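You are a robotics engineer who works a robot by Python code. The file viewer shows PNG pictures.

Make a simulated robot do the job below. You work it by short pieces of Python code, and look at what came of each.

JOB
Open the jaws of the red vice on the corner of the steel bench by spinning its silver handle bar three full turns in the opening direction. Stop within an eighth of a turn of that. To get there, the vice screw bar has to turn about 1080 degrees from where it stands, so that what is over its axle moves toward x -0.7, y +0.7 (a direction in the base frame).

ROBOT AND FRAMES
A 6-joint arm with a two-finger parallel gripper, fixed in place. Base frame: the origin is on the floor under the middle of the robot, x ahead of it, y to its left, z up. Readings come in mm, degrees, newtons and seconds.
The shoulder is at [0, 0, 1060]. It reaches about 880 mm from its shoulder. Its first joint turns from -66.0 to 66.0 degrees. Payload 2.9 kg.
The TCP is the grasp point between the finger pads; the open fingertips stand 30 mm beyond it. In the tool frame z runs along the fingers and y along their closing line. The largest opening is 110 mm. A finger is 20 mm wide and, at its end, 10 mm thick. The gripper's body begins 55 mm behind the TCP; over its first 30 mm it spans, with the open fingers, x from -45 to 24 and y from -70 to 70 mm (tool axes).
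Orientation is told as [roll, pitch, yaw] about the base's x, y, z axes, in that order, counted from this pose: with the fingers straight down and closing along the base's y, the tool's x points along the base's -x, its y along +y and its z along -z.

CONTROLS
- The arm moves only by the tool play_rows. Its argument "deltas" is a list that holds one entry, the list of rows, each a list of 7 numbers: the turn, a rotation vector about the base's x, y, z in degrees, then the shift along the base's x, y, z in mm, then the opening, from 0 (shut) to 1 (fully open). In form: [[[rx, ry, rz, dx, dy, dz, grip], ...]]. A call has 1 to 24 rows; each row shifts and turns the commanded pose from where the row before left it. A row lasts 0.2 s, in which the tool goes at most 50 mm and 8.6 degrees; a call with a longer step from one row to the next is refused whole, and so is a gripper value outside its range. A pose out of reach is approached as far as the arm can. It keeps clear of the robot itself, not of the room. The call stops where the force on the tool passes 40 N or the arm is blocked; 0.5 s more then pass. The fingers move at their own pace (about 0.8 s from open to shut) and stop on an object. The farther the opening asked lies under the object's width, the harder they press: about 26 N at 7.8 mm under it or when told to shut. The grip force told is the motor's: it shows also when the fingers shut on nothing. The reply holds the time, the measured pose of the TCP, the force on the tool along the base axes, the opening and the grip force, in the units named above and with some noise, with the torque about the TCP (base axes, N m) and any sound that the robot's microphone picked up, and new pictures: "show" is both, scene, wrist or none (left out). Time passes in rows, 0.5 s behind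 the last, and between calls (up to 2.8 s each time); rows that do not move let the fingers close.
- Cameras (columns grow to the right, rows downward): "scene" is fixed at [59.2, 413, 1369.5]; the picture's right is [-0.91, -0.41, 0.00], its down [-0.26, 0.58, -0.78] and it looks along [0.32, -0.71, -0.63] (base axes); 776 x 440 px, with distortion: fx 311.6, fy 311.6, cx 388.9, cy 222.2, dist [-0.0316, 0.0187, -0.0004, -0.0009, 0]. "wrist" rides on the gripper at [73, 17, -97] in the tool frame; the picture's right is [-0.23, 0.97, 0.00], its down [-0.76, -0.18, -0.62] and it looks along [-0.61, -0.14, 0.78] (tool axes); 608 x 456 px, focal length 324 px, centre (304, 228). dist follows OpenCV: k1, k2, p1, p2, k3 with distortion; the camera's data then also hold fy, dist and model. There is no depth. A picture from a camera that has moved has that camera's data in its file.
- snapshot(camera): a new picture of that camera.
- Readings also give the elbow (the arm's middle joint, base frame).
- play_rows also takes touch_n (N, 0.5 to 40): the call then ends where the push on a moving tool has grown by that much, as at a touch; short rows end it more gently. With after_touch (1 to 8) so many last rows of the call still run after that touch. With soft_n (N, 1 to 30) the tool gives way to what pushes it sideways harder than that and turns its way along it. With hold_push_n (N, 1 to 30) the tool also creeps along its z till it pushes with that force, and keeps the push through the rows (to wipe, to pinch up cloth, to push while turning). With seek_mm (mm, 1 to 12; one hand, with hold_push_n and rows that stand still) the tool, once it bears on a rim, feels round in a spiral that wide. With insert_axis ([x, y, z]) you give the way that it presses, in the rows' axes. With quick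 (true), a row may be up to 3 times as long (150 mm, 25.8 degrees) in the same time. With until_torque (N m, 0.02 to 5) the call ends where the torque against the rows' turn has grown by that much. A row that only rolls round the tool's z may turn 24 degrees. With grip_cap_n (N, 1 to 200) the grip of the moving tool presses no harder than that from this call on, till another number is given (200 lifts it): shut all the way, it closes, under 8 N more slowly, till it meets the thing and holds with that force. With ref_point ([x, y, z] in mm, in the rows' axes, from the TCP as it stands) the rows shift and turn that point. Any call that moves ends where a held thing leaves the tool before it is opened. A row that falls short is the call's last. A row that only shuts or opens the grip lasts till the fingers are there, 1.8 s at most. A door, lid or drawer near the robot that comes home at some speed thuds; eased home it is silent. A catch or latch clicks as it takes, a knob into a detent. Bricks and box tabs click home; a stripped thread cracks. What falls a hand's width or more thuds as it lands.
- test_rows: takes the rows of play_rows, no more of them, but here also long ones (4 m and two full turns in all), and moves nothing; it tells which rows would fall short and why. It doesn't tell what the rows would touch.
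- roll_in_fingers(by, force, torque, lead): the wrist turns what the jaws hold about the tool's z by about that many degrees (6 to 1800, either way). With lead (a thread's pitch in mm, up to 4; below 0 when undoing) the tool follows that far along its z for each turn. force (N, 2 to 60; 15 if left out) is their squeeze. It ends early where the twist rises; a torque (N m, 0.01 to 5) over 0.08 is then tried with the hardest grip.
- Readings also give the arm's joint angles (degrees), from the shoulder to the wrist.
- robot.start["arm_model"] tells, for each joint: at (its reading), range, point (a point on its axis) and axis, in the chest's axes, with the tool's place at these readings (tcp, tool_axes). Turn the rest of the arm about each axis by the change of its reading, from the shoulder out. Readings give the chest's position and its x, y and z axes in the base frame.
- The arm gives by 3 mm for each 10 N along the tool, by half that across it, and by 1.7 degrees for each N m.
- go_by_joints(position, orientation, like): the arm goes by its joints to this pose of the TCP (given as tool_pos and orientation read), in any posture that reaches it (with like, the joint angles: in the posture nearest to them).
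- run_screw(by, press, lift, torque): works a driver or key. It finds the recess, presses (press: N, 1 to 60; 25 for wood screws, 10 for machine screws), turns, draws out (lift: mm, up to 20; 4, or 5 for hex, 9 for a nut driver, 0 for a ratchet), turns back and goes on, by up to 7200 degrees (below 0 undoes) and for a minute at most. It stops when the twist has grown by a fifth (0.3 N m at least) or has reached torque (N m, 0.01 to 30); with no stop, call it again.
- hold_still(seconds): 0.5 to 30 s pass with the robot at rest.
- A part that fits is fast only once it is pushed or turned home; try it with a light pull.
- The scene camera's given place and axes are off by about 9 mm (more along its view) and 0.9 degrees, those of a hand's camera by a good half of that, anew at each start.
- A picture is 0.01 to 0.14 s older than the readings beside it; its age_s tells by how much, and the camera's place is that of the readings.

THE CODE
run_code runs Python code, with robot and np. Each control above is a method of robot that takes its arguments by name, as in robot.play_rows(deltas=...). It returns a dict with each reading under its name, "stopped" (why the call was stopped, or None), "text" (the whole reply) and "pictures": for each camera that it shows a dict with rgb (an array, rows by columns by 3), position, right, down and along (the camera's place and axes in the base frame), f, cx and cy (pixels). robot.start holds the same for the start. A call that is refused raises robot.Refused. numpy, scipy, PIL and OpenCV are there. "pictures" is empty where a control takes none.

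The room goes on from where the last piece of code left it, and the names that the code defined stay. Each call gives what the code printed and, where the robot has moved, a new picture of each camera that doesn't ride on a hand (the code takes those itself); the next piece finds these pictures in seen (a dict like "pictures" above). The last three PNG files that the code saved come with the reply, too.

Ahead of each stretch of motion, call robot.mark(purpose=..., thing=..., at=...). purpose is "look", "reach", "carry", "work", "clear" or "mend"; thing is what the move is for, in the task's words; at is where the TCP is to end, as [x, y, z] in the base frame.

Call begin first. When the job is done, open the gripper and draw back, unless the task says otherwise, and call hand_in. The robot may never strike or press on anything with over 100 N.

Request:
begin()

```text
The code runs in /workdir/runs/start0.
t: 0.0
tool_pos: [385.3, 12.4, 1002.1]
orientation: [0.0, 0.0, 0.1]
contact_force: [-0.4, -0.6, -0.5]
moment: [0.0, 0.04, 0.0]
finger_gap: 110.2
gripper_force: 0.1
joint angles: [-1.9, 17.9, 0.0, 116.0, 0.0, 46.1, 1.9]
elbow: [139.7, 5.3, 1396.8]
chest position: [-0.2, -0.0, 1059.0]
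chest axes: [[1.0, 0.0, 0.0], [0.0, 1.0, 0.0], [0.0, 0.0, 1.0]]
at 0 s; pictures: scene
```

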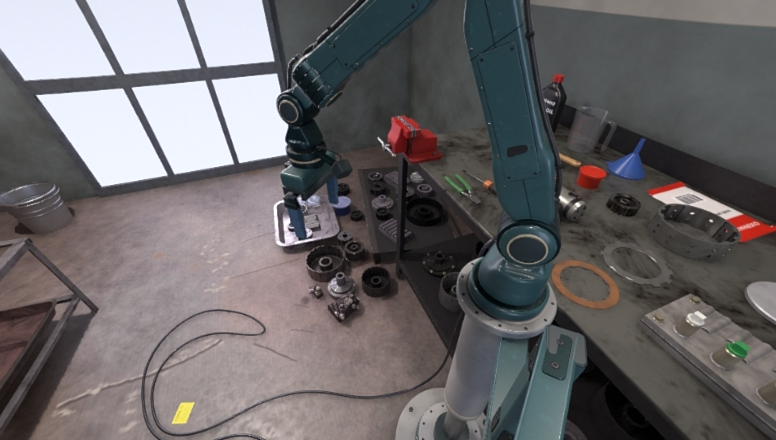

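```python
import json, cv2
from PIL import Image
s=robot.start
for k,v in s.items():
    if k!='pictures': print(k, v)
for k,p in s['pictures'].items():
    print(k,{a:b for a,b in p.items() if a!='rgb'})
w=robot.snapshot(camera='wrist')
print(w['text'])
pw=w['pictures']['wrist']
print({a:b for a,b in pw.items() if a!='rgb'})
Image.fromarray(pw['rgb']).save('w0.png')
ps=s['pictures']['scene']
Image.fromarray(ps['rgb']).crop((350,90,480,200)).resize((1170,990),Image.BICUBIC).save('s0.png')
```

```text
stopped None
text t: 0.0
tool_pos: [385.3, 12.4, 1002.1]
orientation: [0.0, 0.0, 0.1]
contact_force: [-0.4, -0.6, -0.5]
moment: [0.0, 0.04, 0.0]
finger_gap: 110.2
gripper_force: 0.1
joint angles: [-1.9, 17.9, 0.0, 116.0, 0.0, 46.1, 1.9]
elbow: [139.7, 5.3, 1396.8]
chest position: [-0.2, -0.0, 1059.0]
chest axes: [[1.0, 0.0, 0.0], [0.0, 1.0, 0.0], [0.0, 0.0, 1.0]]
t 0.0
tool_pos [385.3, 12.4, 1002.1]
orientation [0.0, 0.0, 0.1]
contact_force [-0.4, -0.6, -0.5]
moment [0.0, 0.04, 0.0]
finger_gap 110.2
gripper_force 0.1
joint angles [-1.9, 17.9, 0.0, 116.0, 0.0, 46.1, 1.9]
elbow [139.7, 5.3, 1396.8]
chest position [-0.2, -0.0, 1059.0]
chest axes [[1.0, 0.0, 0.0], [0.0, 1.0, 0.0], [0.0, 0.0, 1.0]]
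arm_model {'at': [-1.88, 17.92, 0.0, 116.02, 0.0, 46.06, 1.88], 'range': [[-64.0, 64.0], [-84.0, 118.0], [0.0, 0.0], [2.0, 147.0], [-84.0, 84.0], [-115.0, 115.0], [-172.0, 172.0]], 'point': [[0.0, 0.0, -119.0], [0.0, 0.0, 0.0], [33.9, 1.1, 104.8], [140.6, 4.6, 340.4], [342.3, 11.2, 186.4], [385.9, 12.7, 144.3], [385.9, 12.7, 78.3]], 'axis': [[0.0, 0.0, -1.0], [-0.0328, 0.9995, 0.0], [0.0, 0.0, 0.0], [-0.0328, 0.9995, 0.0], [-0.6935, -0.0228, -0.7201], [-0.0328, 0.9995, 0.0], [0.0, 0.0, -1.0]], 'slides': [False, False, False, False, False, False, False], 'tcp': [385.9, 12.7, -56.7], 'tool_axes': [[-1.0, 0.0, 0.0], [0.0, 1.0, 0.0], [0.0, 0.0, -1.0]]}
scene {'position': array([  59.2,  413. , 1369.5]), 'right': array([-0.9116, -0.4111,  0.    ]), 'down': array([-0.2598,  0.576 , -0.7751]), 'along': array([ 0.3187, -0.7066, -0.6318]), 'f': 311.6, 'cx': 388.9, 'cy': 222.2, 'fy': 311.6, 'dist': array([-0.0316,  0.0187, -0.0004, -0.0009,  0.    ]), 'model': 'radial', 'age_s': 0.073}
wrist {'position': array([ 312.8,   28.5, 1100.1]), 'right': array([ 0.2273,  0.9738, -0.0017]), 'down': array([ 0.7617, -0.1767,  0.6233]), 'along': array([ 0.6067, -0.143 , -0.782 ]), 'f': 323.8, 'cx': 304.0, 'cy': 228.0, 'age_s': 0.096}
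taken
{'position': array([ 312.8,   28.5, 1100.1]), 'right': array([ 0.2273,  0.9738, -0.0017]), 'down': array([ 0.7617, -0.1767,  0.6233]), 'along': array([ 0.6067, -0.143 , -0.782 ]), 'f': 323.8, 'cx': 304.0, 'cy': 228.0, 'age_s': 0.096}
at 0 s; pictures: w0.png, s0.png
```

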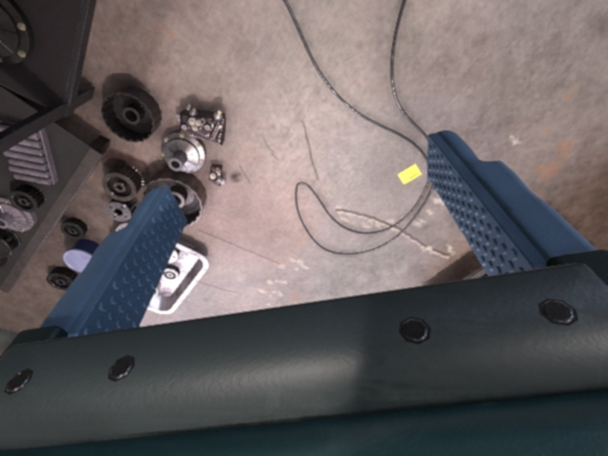

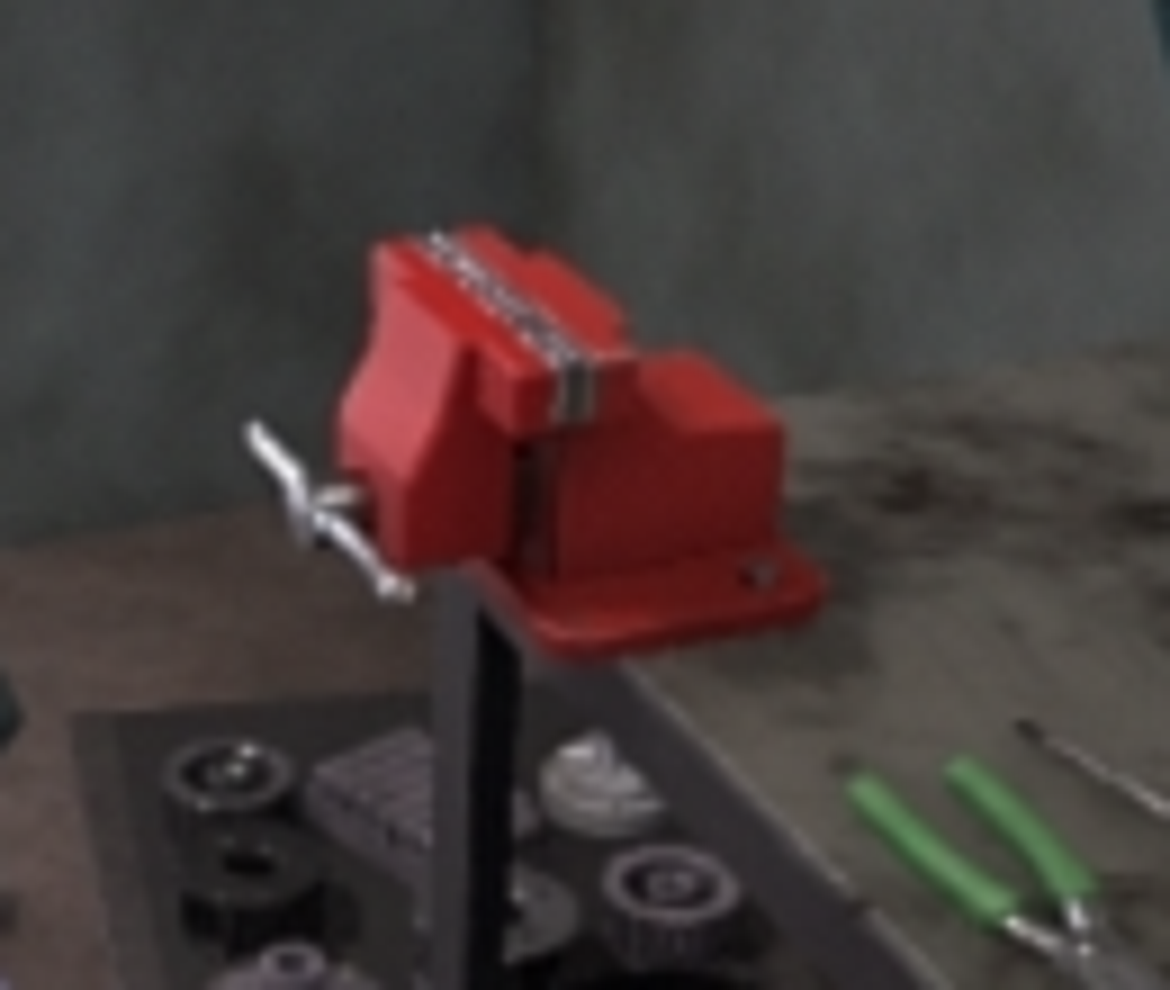

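```python
from scipy.spatial.transform import Rotation as Rot
from scipy.optimize import least_squares
np.set_printoptions(precision=2,suppress=True,linewidth=160)
def ray(p,u,v):
    if 'dist' in p:
        K=np.array([[p['f'],0,p['cx']],[0,p.get('fy',p['f']),p['cy']],[0,0,1]])
        x,y=cv2.undistortPoints(np.array([[[u,v]]],float),K,np.array(p['dist']))[0,0]
    else: x,y=(u-p['cx'])/p['f'],(v-p['cy'])/p['f']
    d=p['along']+x*p['right']+y*p['down']
    return np.array(p['position']),d/np.linalg.norm(d)
def proj(p,X):
    X=np.atleast_2d(X)-p['position']
    x=X@p['right']/(X@p['along']); y=X@p['down']/(X@p['along'])
    if 'dist' in p:
        k1,k2,p1,p2,k3=p['dist']; r2=x*x+y*y; f=1+k1*r2+k2*r2*r2
        x,y=x*f+2*p1*x*y+p2*(r2+2*x*x), y*f+p1*(r2+2*y*y)+2*p2*x*y
    return np.c_[p['cx']+p['f']*x,p['cy']+p['f']*y]
def atz(p,u,v,z):
    o,d=ray(p,u,v); return o+d*(z-o[2])/d[2]
def tri(rs):
    A=np.zeros((3,3));b=np.zeros(3)
    for o,d in rs:
        M=np.eye(3)-np.outer(d,d);A+=M;b+=M@o
    X=np.linalg.solve(A,b)
    return X,[np.linalg.norm(np.cross(X-o,d)) for o,d in rs]
def avg(cam,n=8):
    ims=[robot.snapshot(camera=cam)['pictures'][cam] for _ in range(n)]
    p=dict(ims[-1]); p['rgb']=np.mean([i['rgb'].astype(float) for i in ims],0).round().astype(np.uint8)
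    for k in('position','right','down','along'): p[k]=np.mean([i[k] for i in ims],0)
    return p
def crop(p,box,sc,name):
    Image.fromarray(p['rgb']).crop(box).resize(((box[2]-box[0])*sc,(box[3]-box[1])*sc),Image.BICUBIC).save(name)
am=s['arm_model']; CH=np.array([0,0,1059.0])
def fk(q):
    R=np.eye(3);t=np.zeros(3);pts=[]
    for i in range(7):
        ax=np.array(am['axis'][i]);pt=np.array(am['point'][i])
        pts.append(R@pt+t+CH)
        if np.linalg.norm(ax)<.5: continue
        Ri=Rot.from_rotvec(ax/np.linalg.norm(ax)*np.radians(q[i]-am['at'][i])).as_matrix()
        t=R@(pt-Ri@pt)+t;R=R@Ri
    return R@np.array(am['tcp'])+t+CH,R@np.array(am['tool_axes']).T,pts
rng=np.array(am['range']); idx=[0,1,3,4,5,6]
def ik(P,R,q0,bounded=False):
    def f(x):
        q=np.zeros(7);q[idx]=x
        p,r,_=fk(q)
        return np.r_[p-P,200*Rot.from_matrix(r@R.T).as_rotvec()]
    r=least_squares(f,np.array(q0)[idx],bounds=(rng[idx,0],rng[idx,1]) if bounded else (-np.inf,np.inf))
    q=np.zeros(7);q[idx]=r.x
    return q,np.linalg.norm(r.fun)
R0=np.diag([-1.,1,-1])
def ori2R(o): return Rot.from_euler('xyz',o,degrees=True).as_matrix()@R0
def R2ori(R): return Rot.from_matrix(R@R0.T).as_euler('xyz',degrees=True)
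S0=avg('scene',12); W0=avg('wrist',6)
crop(S0,(260,90,560,360),4,'s0.png')
crop(W0,(0,0,260,330),4,'w0.png')
crop(S0,(365,110,445,175),14,'s1.png')
for z in (850,900,950,1000): print(z,atz(S0,384,146.5,z),atz(S0,377.7,137.5,z),atz(S0,393.5,154.7,z))
```

```text
850 [ 523.61 -571.92  850.  ] [ 580.56 -634.97  850.  ] [ 464.25 -525.44  850.  ]
900 [ 478.92 -477.12  900.  ] [ 530.39 -534.11  900.  ] [ 425.26 -435.12  900.  ]
950 [ 434.22 -382.33  950.  ] [ 480.21 -433.24  950.  ] [ 386.28 -344.8   950.  ]
1000 [ 389.52 -287.53 1000.  ] [ 430.03 -332.38 1000.  ] [ 347.29 -254.47 1000.  ]
at 0 s; pictures: s0.png, w0.png, s1.png
```

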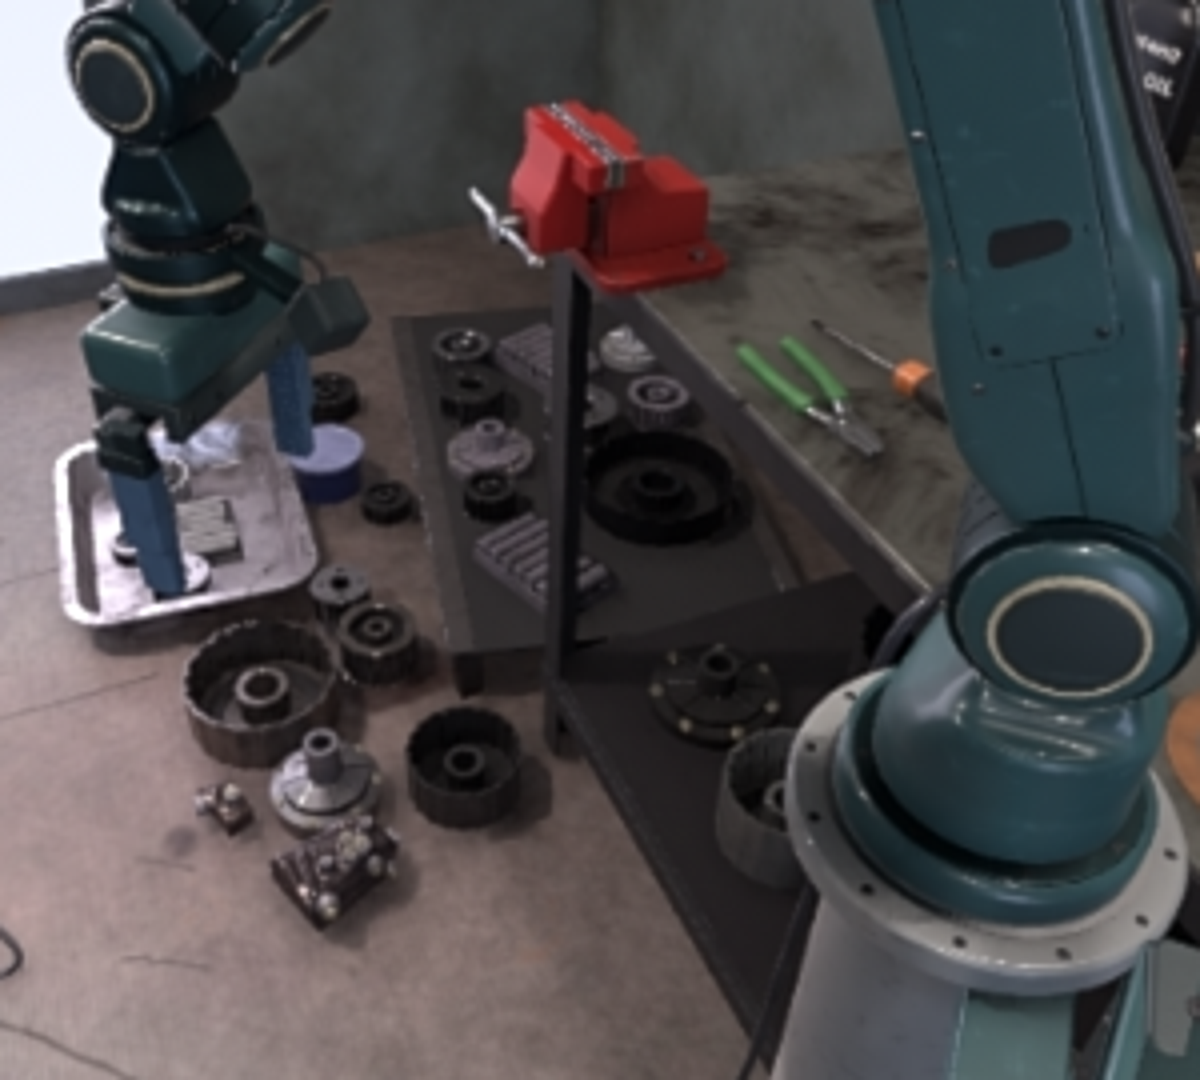

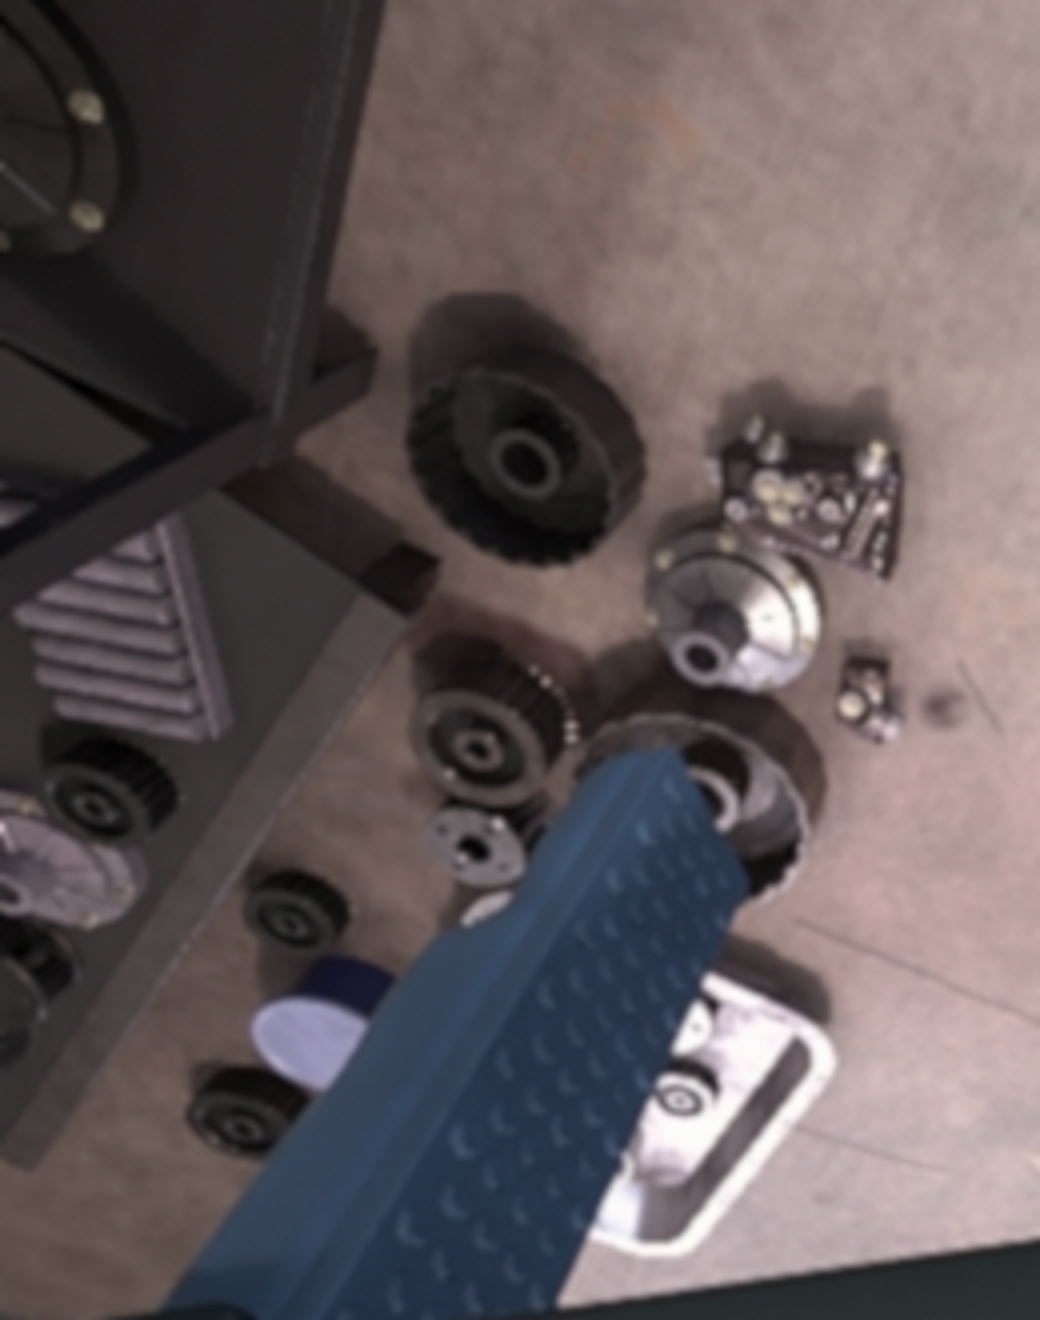

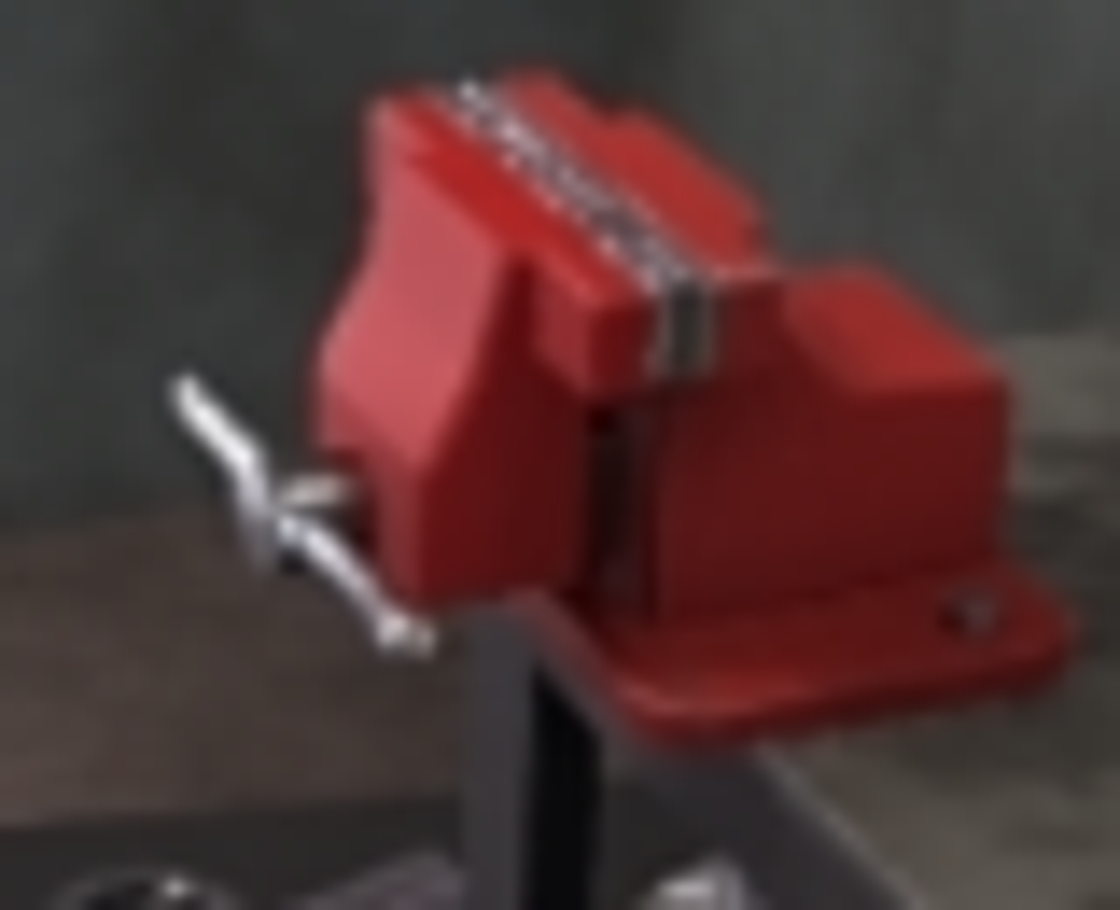

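```python
print(atz(S0,398,278,0),atz(W0,93,96,0))
print(tri([ray(S0,398,278),ray(W0,93,96)]))
for z in (800,850,880,900,920,950): print(z,atz(S0,398.5,154,z), 'edge',atz(S0,419,163.5,z),atz(S0,492,237,z),atz(S0,560,312,z))
def Rwork(yaw,tilt,roll=0):
    # tool z: heading yaw (deg), tilt down; tool x up (camera above) at roll 0
    y,t=np.radians([yaw,tilt])
    z=np.array([np.cos(y)*np.cos(t),np.sin(y)*np.cos(t),-np.sin(t)])
    x=np.array([0,0,1.])-z*z[2];x/=np.linalg.norm(x)
    R=np.c_[x,np.cross(z,x),z]
    return R@Rot.from_euler('z',roll,degrees=True).as_matrix()
H=np.array([440,-395,945.])
for yaw in (-135,-120,-105,-90):
  for tilt in (0,15,30,45):
    R=Rwork(yaw,tilt)
    q,e=ik(H-30*R[:,2],R,[25,40,0,90,-70,90,0])
    print(yaw,tilt,q,round(e,2))
```

```text
[ 495.28 -680.34    0.  ] [ 470.18 -721.42    0.  ]
(array([ 473.09, -667.85,   45.37]), [np.float64(21.612236432568757), np.float64(21.612236432568924)])
800 [ 487.58 -629.43  800.  ] edge [ 386.98 -589.78  800.  ] [  62.08 -281.6   800.  ] [-115.66  -96.29  800.  ]
850 [ 449.97 -537.9   850.  ] edge [ 358.2  -501.74  850.  ] [  61.83 -220.62  850.  ] [-100.31  -51.57  850.  ]
880 [ 427.41 -482.99  880.  ] edge [ 340.93 -448.91  880.  ] [  61.68 -184.03  880.  ] [-91.1  -24.75 880.  ]
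900 [ 412.36 -446.38  900.  ] edge [ 329.42 -413.7   900.  ] [  61.58 -159.64  900.  ] [-84.96  -6.86 900.  ]
920 [ 397.32 -409.77  920.  ] edge [ 317.91 -378.48  920.  ] [  61.47 -135.24  920.  ] [-78.82  11.03 920.  ]
950 [ 374.75 -354.86  950.  ] edge [ 300.65 -325.66  950.  ] [ 61.32 -98.65 950.  ] [-69.61  37.85 950.  ]
-135 0 [ 26.    95.93   0.     9.7  -73.35 175.13  14.96] 10.64
-135 15 [ 26.82  91.88   0.     6.92 -74.94 162.39   8.97] 3.93
-135 30 [ 28.96  82.48   0.    17.68 -79.96 147.69  11.57] 0.0
-135 45 [ 32.29  75.44   0.    24.38 -87.29 133.67  13.94] 0.0
-120 0 [ 25.23  81.83   0.    46.87 -86.28 177.02  38.6 ] 0.0
-120 15 [ 25.99  76.18   0.    47.81 -95.26 165.38  35.18] 0.0
-120 30 [  28.11   71.6     0.     46.63 -103.72  152.99   32.04] 0.0
-120 45 [  31.5    68.65    0.     42.85 -111.35  139.37   28.86] 0.0
-105 0 [ 25.52  74.27   0.    71.05 -96.03 188.63  54.86] 0.0
-105 15 [  26.06   68.97    0.     70.72 -108.5   178.5    48.48] 0.0
-105 30 [  27.99   64.92    0.     67.3  -119.64  166.14   42.42] 0.0
-105 45 [  31.21   62.89    0.     60.09 -129.04  150.94   36.73] 0.0
-90 0 [  27.18  126.66    0.    -63.56 -114.6   168.07  -24.29] 0.0
-90 15 [  27.9    64.14    0.     89.39 -116.9   196.81   55.74] 0.0
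-90 30 [  29.35   60.04    0.     84.69 -130.88  183.31   45.47] 0.0
-90 45 [  32.09   58.18    0.     75.27 -141.72  165.22   37.05] 0.0
at 0 s; pictures: none, as the robot has not moved
```

```python
def S(u,v): return (260+u/4-.5,90+v/4-.5)
def W(u,v): return (u/4-.5,v/4-.5)
pairs=[(S(463,761),W(527,463)),(S(321,742),W(701,657)),(S(378,626),W(478,748)),(S(339,583),W(474,848)),(S(386,497),W(291,921)),(S(489,483),W(92,806)),(S(657,690),W(86,217)),(S(686,724),W(86,106)),(S(233,793),W(851,706))]
for a,b in pairs: print(tri([ray(S0,*a),ray(W0,*b)]))
print(proj(S0,[[385.3,12.4+60,972],[385.3,12.4-60,972],[0,0,0],[0,0,1060],[385.9,12.7,1203]]))
crop(S0,(260,80,370,260),6,'s1.png')
def ikbest(P,R,seeds=None):
    best=None
    for q0 in seeds or ([35,50,0,70,50,20,0],[35,50,0,70,-50,20,0],[35,40,0,80,60,-20,100],[35,40,0,80,60,-20,-100]):
        q,e=ik(P,R,q0,True)
        if best is None or e<best[1]-1e-3: best=(q,e)
        if e<1e-3: break
    return best
for z in (830,870,910):
  H=atz(S0,384,146.5,z);print(H)
  for yaw in (-135,-120,-105,-90,-75):
    out=[]
    for tilt in (0,15,30):
      R=Rwork(yaw,tilt)
      q,e=ikbest(H-30*R[:,2],R)
      out.append(f"{np.round(q[idx])} {e:.0f}")
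    print(yaw,out)
```

```text
(array([ 531.79, -515.02,  162.81]), [np.float64(22.689723229700494), np.float64(22.689723229700544)])
(array([ 720.64, -486.05,  131.75]), [np.float64(24.21212989023729), np.float64(24.212129890237275)])
(array([ 696.18, -609.17,  254.83]), [np.float64(26.340399994156332), np.float64(26.3403999941563)])
(array([ 740.9 , -602.02,  323.35]), [np.float64(29.94169531670375), np.float64(29.941695316703772)])
(array([ 589.41, -464.61,  611.82]), [np.float64(24.288952704838707), np.float64(24.288952704838792)])
(array([ 530.81, -571.33,  566.61]), [np.float64(16.241410251210752), np.float64(16.24141025121093)])
(array([ 317.14, -574.36,  328.23]), [np.float64(15.796215337576452), np.float64(15.79621533757655)])
(array([ 273.43, -551.23,  311.27]), [np.float64(14.258607310069326), np.float64(14.258607310069277)])
(array([ 871.01, -461.58,  -30.54]), [np.float64(22.057210445039765), np.float64(22.05721044503984)])
[[306.77 236.39]
 [339.51 203.01]
 [449.2  448.83]
 [536.59 233.65]
 [304.91 104.77]]
[ 541.49 -609.83  830.  ]
-135 ['[  29.  100.   11.   70.    3. -156.] 158', '[  30.   96.   13.   66.   15. -150.] 145', '[  32.   92.   15.   60.   27. -144.] 131']
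-120 ['[  29.  102.   10.   66.   -2. -158.] 115', '[  30.   97.   12.   62.   11. -155.] 103', '[  32.   93.   14.   57.   23. -151.] 93']
-105 ['[  30.  103.    9.   60.   -6. -160.] 72', '[  31.   99.   11.   57.    7. -159.] 61', '[  33.   94.   13.   52.   20. -158.] 55']
-90 ['[  32.  105.    9.   54.  -12. -161.] 31', '[  32.  100.   11.   51.    3. -163.] 20', '[  34.   94.   12.   46.   19. -164.] 18']
-75 ['[  35.   99.   27.   46.  -26. -156.] 0', '[  36.   87.   41.   39.  -15. -156.] 0', '[  38.   82.   39.   32.    4. -161.] 0']
[ 505.73 -534.    870.  ]
-135 ['[  24.   99.   12.   84.    5. -157.] 113', '[  25.   93.   15.   81.   18. -154.] 100', '[  27.   88.   18.   75.   31. -149.] 87']
-120 ['[  23.  100.   11.   81.    1. -158.] 68', '[  24.   95.   14.   77.   14. -157.] 57', '[  26.   89.   17.   72.   28. -156.] 48']
-105 ['[  24.  102.   10.   76.   -4. -158.] 24', '[  25.   96.   13.   73.   11. -161.] 13', '[  27.   90.   16.   68.   25. -162.] 8']
-90 ['[  25.   89.   43.   71.  -17. -140.] 0', '[  26.   79.   54.   60.   -6. -142.] 0', '[  29.   72.   57.   50.    7. -147.] 0']
-75 ['[  29.   80.   67.   63.  -36. -131.] 0', '[  31.   71.   74.   48.  -25. -141.] 0', '[  33.   64.   74.   36.   -9. -150.] 0']
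[ 469.98 -458.16  910.  ]
-135 ['[  20.   83.   42.   84.   12. -142.] 95', '[  21.   80.   38.   84.   23. -143.] 71', '[  22.   79.   32.   84.   34. -147.] 51']
-120 ['[  19.   83.   45.   84.    6. -141.] 52', '[  19.   82.   39.   84.   17. -146.] 26', '[  21.   81.   29.   84.   31. -155.] 10']
-105 ['[  18.   82.   54.   84.   -2. -134.] 13', '[  19.   75.   58.   77.    8. -137.] 0', '[  22.   67.   62.   66.   19. -139.] 0']
-90 ['[  19.   75.   75.   80.  -17. -121.] 0', '[  21.   65.   81.   66.   -8. -128.] 0', '[  24.   58.   82.   53.    3. -135.] 0']
-75 ['[  23.   71.   91.   76.  -35. -113.] 0', '[  24.   60.   96.   57.  -27. -128.] 0', '[  28.   52.   95.   41.  -13. -141.] 0']
at 0 s; pictures: s1.png
```

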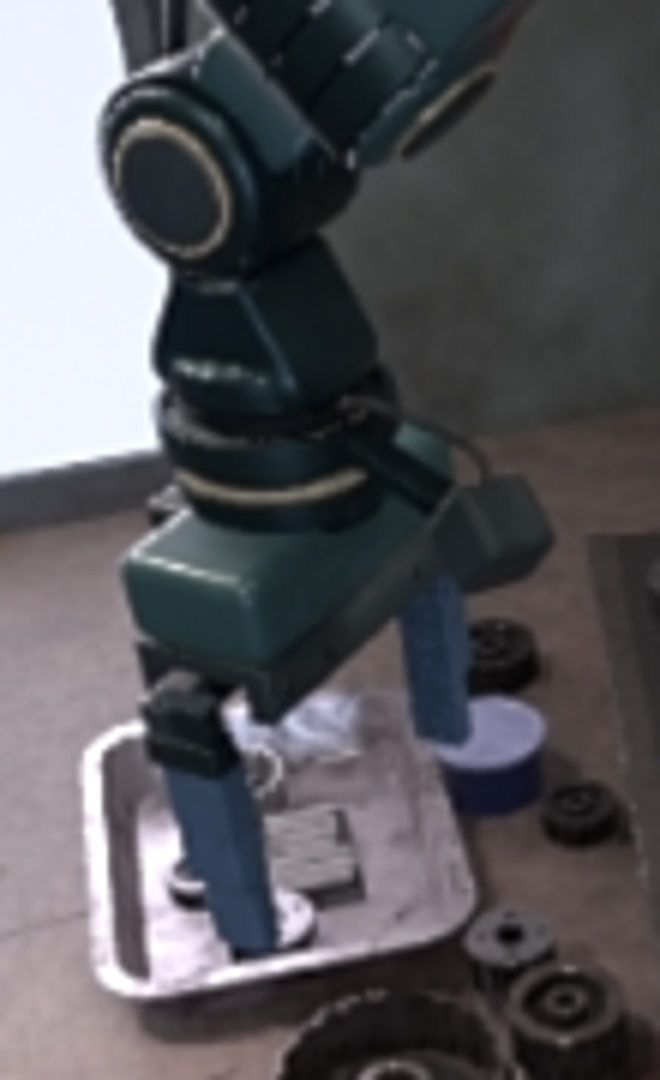

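```python
for roll in (90,-90):
    R=Rwork(-95,5,roll); print(R.T)
    print(ikbest(np.array([520,-310,950.]),R))
R1=Rwork(-95,5,90) if Rwork(-95,5,90)[0,0]>0 else Rwork(-95,5,-90)
P1=np.array([520,-310,950.])
q1,_=ikbest(P1,R1); qs=np.array(am['at'])
prev=None;tot=0
for t in np.linspace(0,1,13):
    p,r,pts=fk(qs+(q1-qs)*t)
    if prev is not None: tot+=np.degrees(Rot.from_matrix(r@prev.T).magnitude())
    prev=r
    print(round(t,2),p,r[:,2],round(tot))
print(R2ori(R1))
```

```text
[[-1.    0.09  0.  ]
 [ 0.01  0.09 -1.  ]
 [-0.09 -0.99 -0.09]]
(array([  5.51,  70.42,   0.  ,  70.51,  84.  ,   2.71, -38.91]), np.float64(6.40945625067648))
[[ 1.   -0.09  0.  ]
 [-0.01 -0.09  1.  ]
 [-0.09 -0.99 -0.09]]
(array([  5.51,  70.42,   0.  ,  70.51,  84.  ,   2.71, 141.09]), np.float64(6.4094562506758965))
0.0 [ 385.9   12.7 1002.3] [ 0.  0. -1.] 0
0.08 [419.64 -16.18 989.46] [ 0.05 -0.09 -0.99] 18
0.17 [449.46 -47.43 977.67] [ 0.09 -0.19 -0.98] 36
0.25 [475.03 -80.27 967.26] [ 0.12 -0.29 -0.95] 53
0.33 [ 496.12 -113.86  958.49] [ 0.14 -0.4  -0.91] 71
0.42 [ 512.67 -147.31  951.54] [ 0.14 -0.51 -0.85] 87
0.5 [ 524.72 -179.76  946.49] [ 0.13 -0.61 -0.78] 104
0.58 [ 532.46 -210.36  943.34] [ 0.12 -0.71 -0.69] 120
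0.67 [ 536.17 -238.31  942.  ] [ 0.09 -0.8  -0.6 ] 136
0.75 [ 536.24 -262.93  942.29] [ 0.06 -0.87 -0.49] 151
0.83 [ 533.15 -283.59  943.94] [ 0.02 -0.93 -0.37] 166
0.92 [ 527.42 -299.84  946.62] [-0.02 -0.97 -0.24] 181
1.0 [ 519.63 -311.33  949.93] [-0.07 -0.99 -0.11] 195
[ 85.   0. 175.]
at 0 s; pictures: none, as the robot has not moved
```

```python
Pc=np.array(s['tool_pos']); Rc=ori2R(s['orientation'])   # commanded pose, tracked
def rows_from(poses,grips):
    rows=[];p0,r0=Pc.copy(),Rc.copy()
    for (p,r),g in zip(poses,grips):
        rows.append([*map(float,np.degrees(Rot.from_matrix(r@r0.T).as_rotvec())),*map(float,p-p0),float(g)])
        p0,r0=p,r
    return rows
R1=Rwork(-90,15,-90); P1=np.array([520,-310,950.])
q1,e=ikbest(P1,R1); print(q1,e)
ts=np.linspace(0,1,400); F=[fk(qs+(q1-qs)*t)[:2] for t in ts]
cum=np.r_[0,np.cumsum([Rot.from_matrix(F[i+1][1]@F[i][1].T).magnitude() for i in range(399)])]
n=23; print(np.degrees(cum[-1])/n)
poses=[fk(qs+(q1-qs)*np.interp(cum[-1]*(i+1)/n,cum,ts))[:2] for i in range(n)]
poses[-1]=(P1,R1)
rows=rows_from(poses,[max(0,1-(i+1)/12) for i in range(n)])
t=robot.test_rows(deltas=[rows]); print(t['text'])
```

```text
[  6.27  63.58   0.    78.58  74.34   4.33 141.93] 7.938886876468669e-13
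8.252595316871705
every row is in reach
at 0 s; pictures: scene
```

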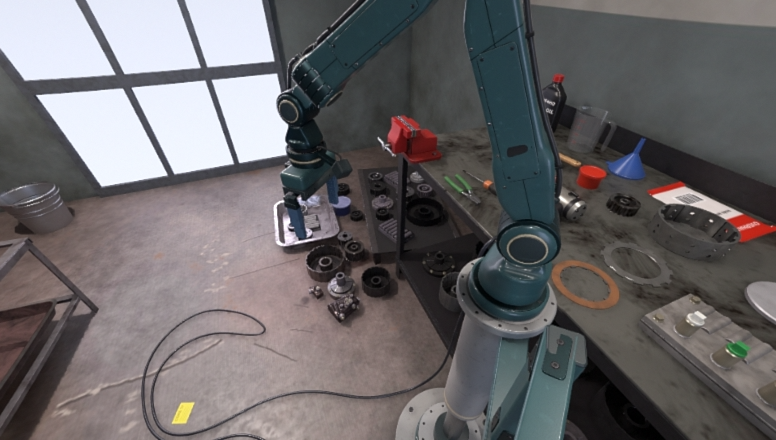

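```python
robot.mark(purpose='reach',thing='silver handle bar of the red vice',at=[float(x) for x in P1])
r=robot.play_rows(deltas=[rows]); print(r['text'])
Pc,Rc=P1.copy(),R1.copy()
W1=avg('wrist',8); S1=avg('scene',8)
print({a:b for a,b in W1.items() if a!='rgb'})
crop(W1,(0,0,608,456),2,'w1.png')
```

```text
t: 5.1
tool_pos: [519.6, -309.4, 950.8]
orientation: [74.9, -0.1, -179.9]
contact_force: [-0.4, -0.3, 0.1]
moment: [-0.04, 0.0, 0.02]
finger_gap: 0.0
gripper_force: 20.4
joint angles: [6.2, 63.5, 0.0, 78.6, 74.2, 4.3, 141.9]
elbow: [337.4, -40.9, 1198.2]
joints allow a turn about the tool's z of: [30.0, -310.0]
chest position: [-0.2, -0.0, 1059.0]
chest axes: [[1.0, 0.0, 0.0], [0.0, 1.0, 0.0], [0.0, 0.0, 1.0]]
{'position': array([ 593. , -219.7,  993.3]), 'right': array([-0.23, -0.26,  0.94]), 'down': array([-0.76,  0.65, -0.01]), 'along': array([-0.6 , -0.72, -0.34]), 'f': 323.8, 'cx': 304.0, 'cy': 228.0, 'age_s': 0.09}
at 5 s; pictures: scene, w1.png
```

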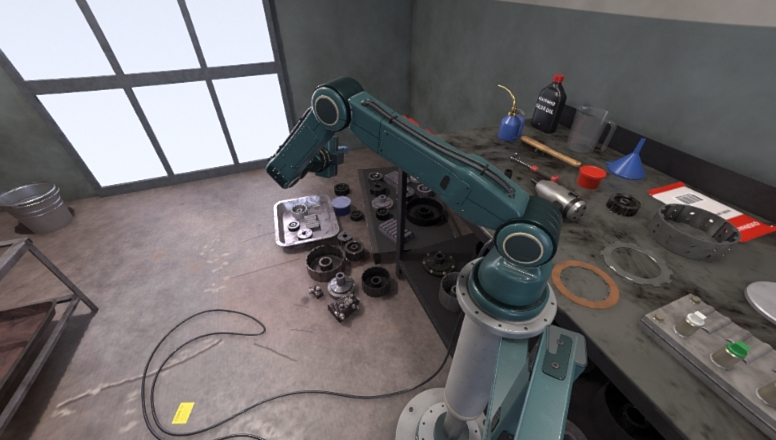

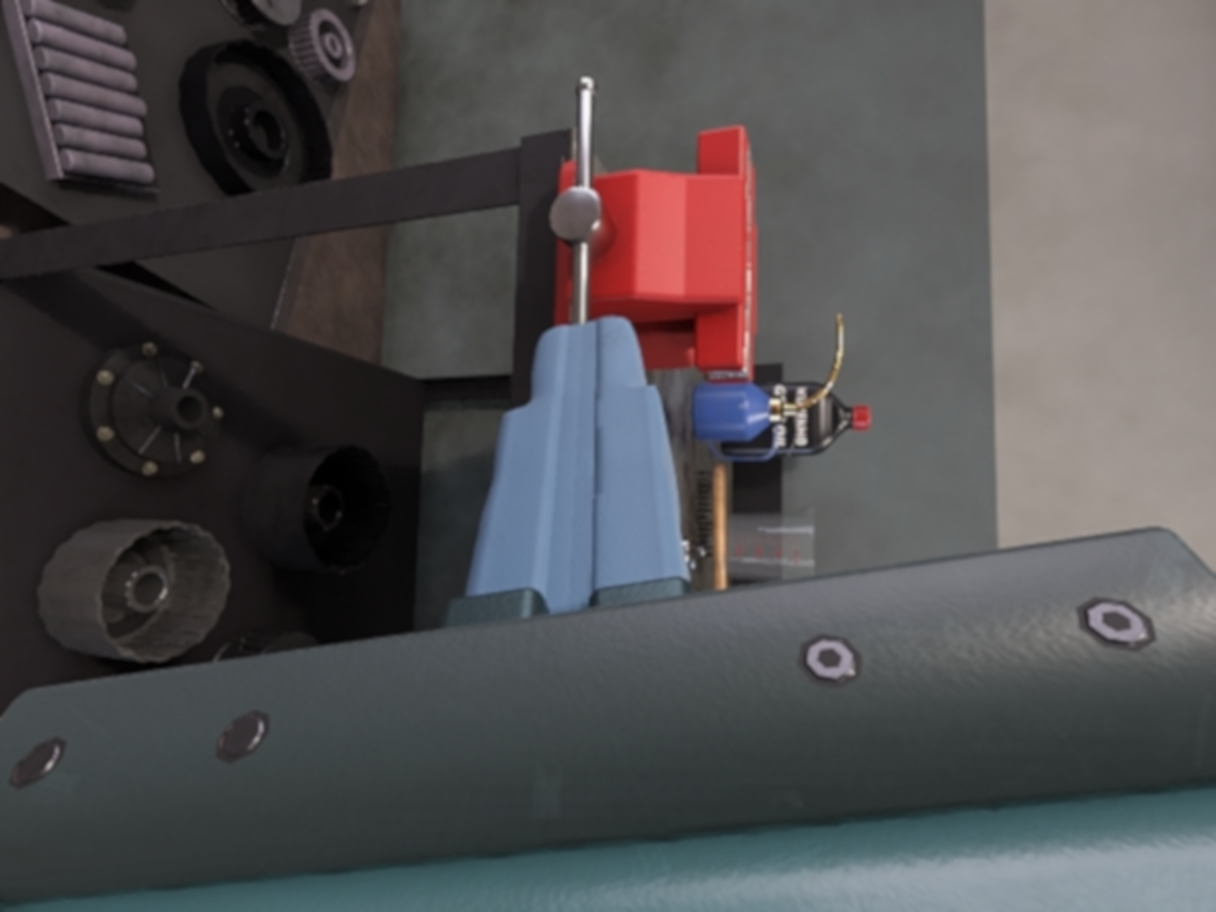

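```python
crop(W1,(250,25,400,200),7,'w1.png')
crop(S1,(310,130,370,190),14,'s1.png')
def S(u,v): return (365+u/14-.5+5.5,110+v/14-.5-.5)
def W(u,v): return (u/2-.5,v/2-.5)
for nm,a,b in [('hub face',S(256,518),W(574,214)),('far end',S(182,385),W(586,84)),('jaw far top front',S(372,102),W(741,126)),('jaw near top front',S(594,312),W(738,368)),('jaw near bottom front',S(592,392),W(696,368))]:
    print(nm,tri([ray(S0,*a),ray(W1,*b)]))
print(proj(S0,[P1+30*R1[:,2]]))
```

```text
hub face (array([ 491.19, -538.94,  867.47]), [np.float64(4.690325896911332), np.float64(4.690325896911266)])
far end (array([ 539.61, -598.57,  869.91]), [np.float64(5.793670134960545), np.float64(5.793670134960557)])
jaw far top front (array([ 497.78, -631.7 ,  943.89]), [np.float64(5.209282022974633), np.float64(5.209282022975025)])
jaw near top front (array([ 397.74, -530.98,  942.61]), [np.float64(4.666253840993694), np.float64(4.6662538409935355)])
jaw near bottom front (array([ 398.27, -533.23,  919.87]), [np.float64(5.950742756805227), np.float64(5.950742756805395)])
[[352.49 149.46]]
at 5 s; pictures: w1.png, s1.png
```

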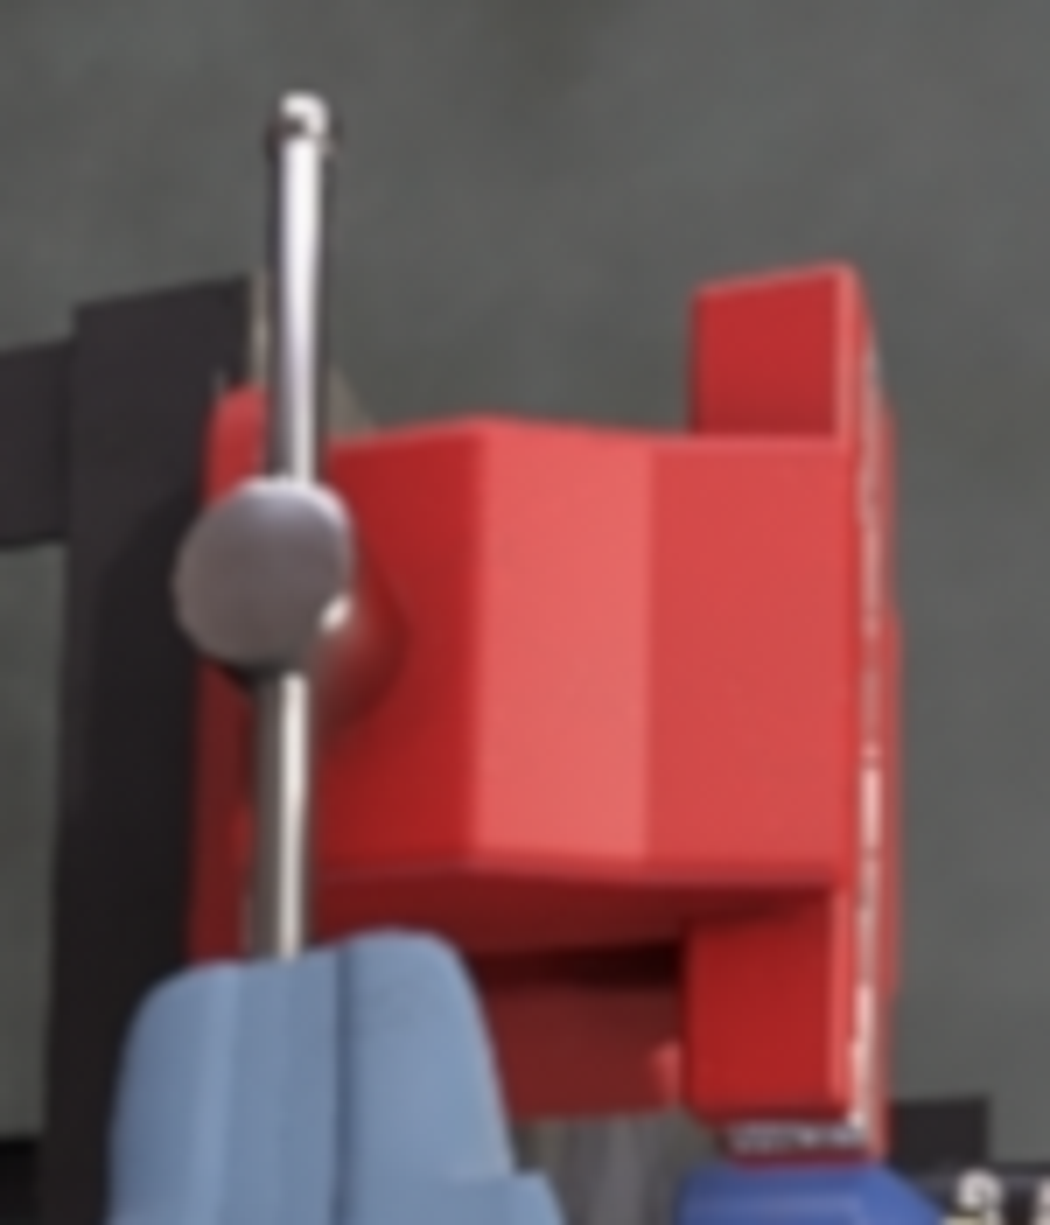

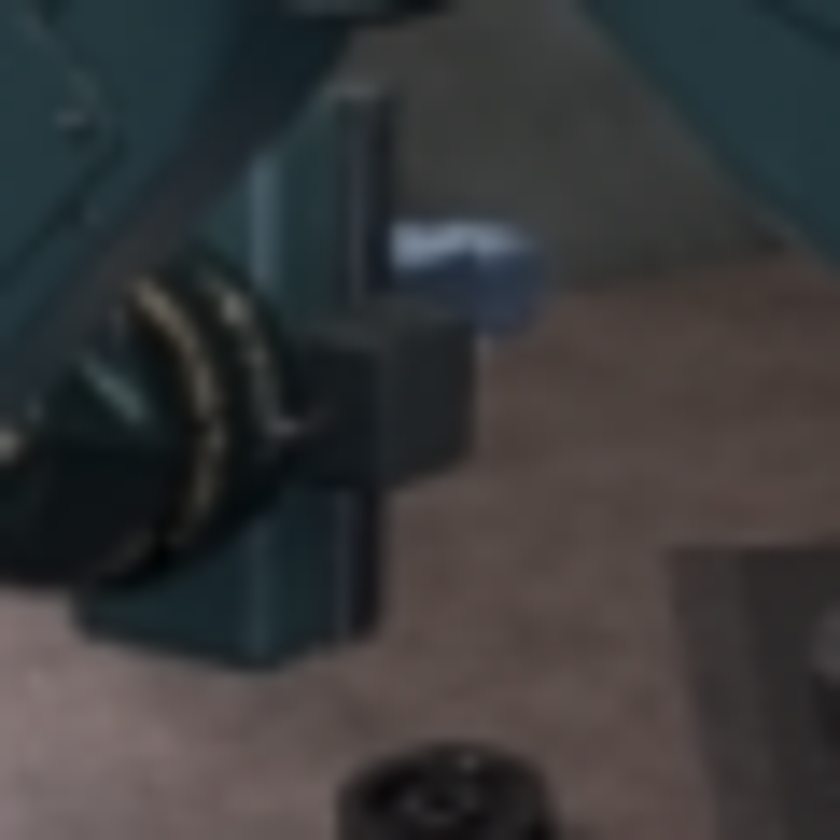

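```python
A=np.array([1,1,0])/2**.5; L=np.array([-1,1,0])/2**.5; Z=np.array([0,0,1.])
H=np.array([485,-545,867.])
for yaw in (-95,-90,-85,-80):
  for tilt in (5,15,25):
    R=Rwork(yaw,tilt,-90); es=[];el=[]
    for th in range(0,360,45):
        tip=H-12*A+55*(np.cos(np.radians(th))*L-np.sin(np.radians(th))*Z)
        q,e=ik(tip-30*R[:,2],R,[25,75,0,55,60,0,130],True);es.append(e);el.append(q[3])
    print(yaw,tilt,'off-axis',round(np.degrees(np.arccos(-R[:,2]@A)),1),np.round(es),np.round(el))
crop(W1,(0,0,260,340),4,'w1.png')
crop(W1,(320,140,450,310),6,'w2.png')
crop(S1,(480,65,630,175),7,'s1.png')
```

```text
-95 5 off-axis 40.3 [ 0.  0.  0. 11. 13.  0.  0.  0.] [68. 56. 32. 10. 10. 23. 53. 66.]
-95 15 off-axis 42.3 [0. 0. 0. 3. 7. 0. 0. 0.] [73. 64. 44. 11. 11. 32. 57. 70.]
-95 25 off-axis 46.0 [0. 0. 0. 0. 6. 0. 0. 0.] [75. 67. 49. 19. 13. 34. 57. 72.]
-90 5 off-axis 45.2 [0. 0. 0. 0. 0. 0. 0. 0.] [74. 64. 46. 23. 18. 42. 62. 73.]
-90 15 off-axis 46.9 [0. 0. 0. 0. 0. 0. 0. 0.] [79. 70. 54. 36. 31. 47. 65. 77.]
-90 25 off-axis 50.1 [0. 0. 0. 0. 0. 0. 0. 0.] [81. 73. 58. 40. 33. 47. 65. 78.]
-85 5 off-axis 50.2 [0. 0. 0. 0. 0. 0. 0. 0.] [80. 71. 55. 40. 39. 53. 69. 79.]
-85 15 off-axis 51.6 [0. 0. 0. 0. 0. 0. 0. 0.] [84. 76. 62. 48. 45. 56. 71. 82.]
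-85 25 off-axis 54.4 [0. 0. 0. 0. 0. 0. 0. 0.] [86. 79. 65. 50. 46. 56. 71. 83.]
-80 5 off-axis 55.2 [0. 0. 0. 0. 0. 0. 0. 0.] [85. 76. 62. 50. 49. 60. 75. 84.]
-80 15 off-axis 56.4 [0. 0. 0. 0. 0. 0. 0. 0.] [89. 81. 68. 56. 53. 63. 77. 87.]
-80 25 off-axis 58.7 [0. 0. 0. 0. 0. 0. 0. 0.] [90. 83. 70. 57. 54. 62. 76. 87.]
at 5 s; pictures: w1.png, w2.png, s1.png
```

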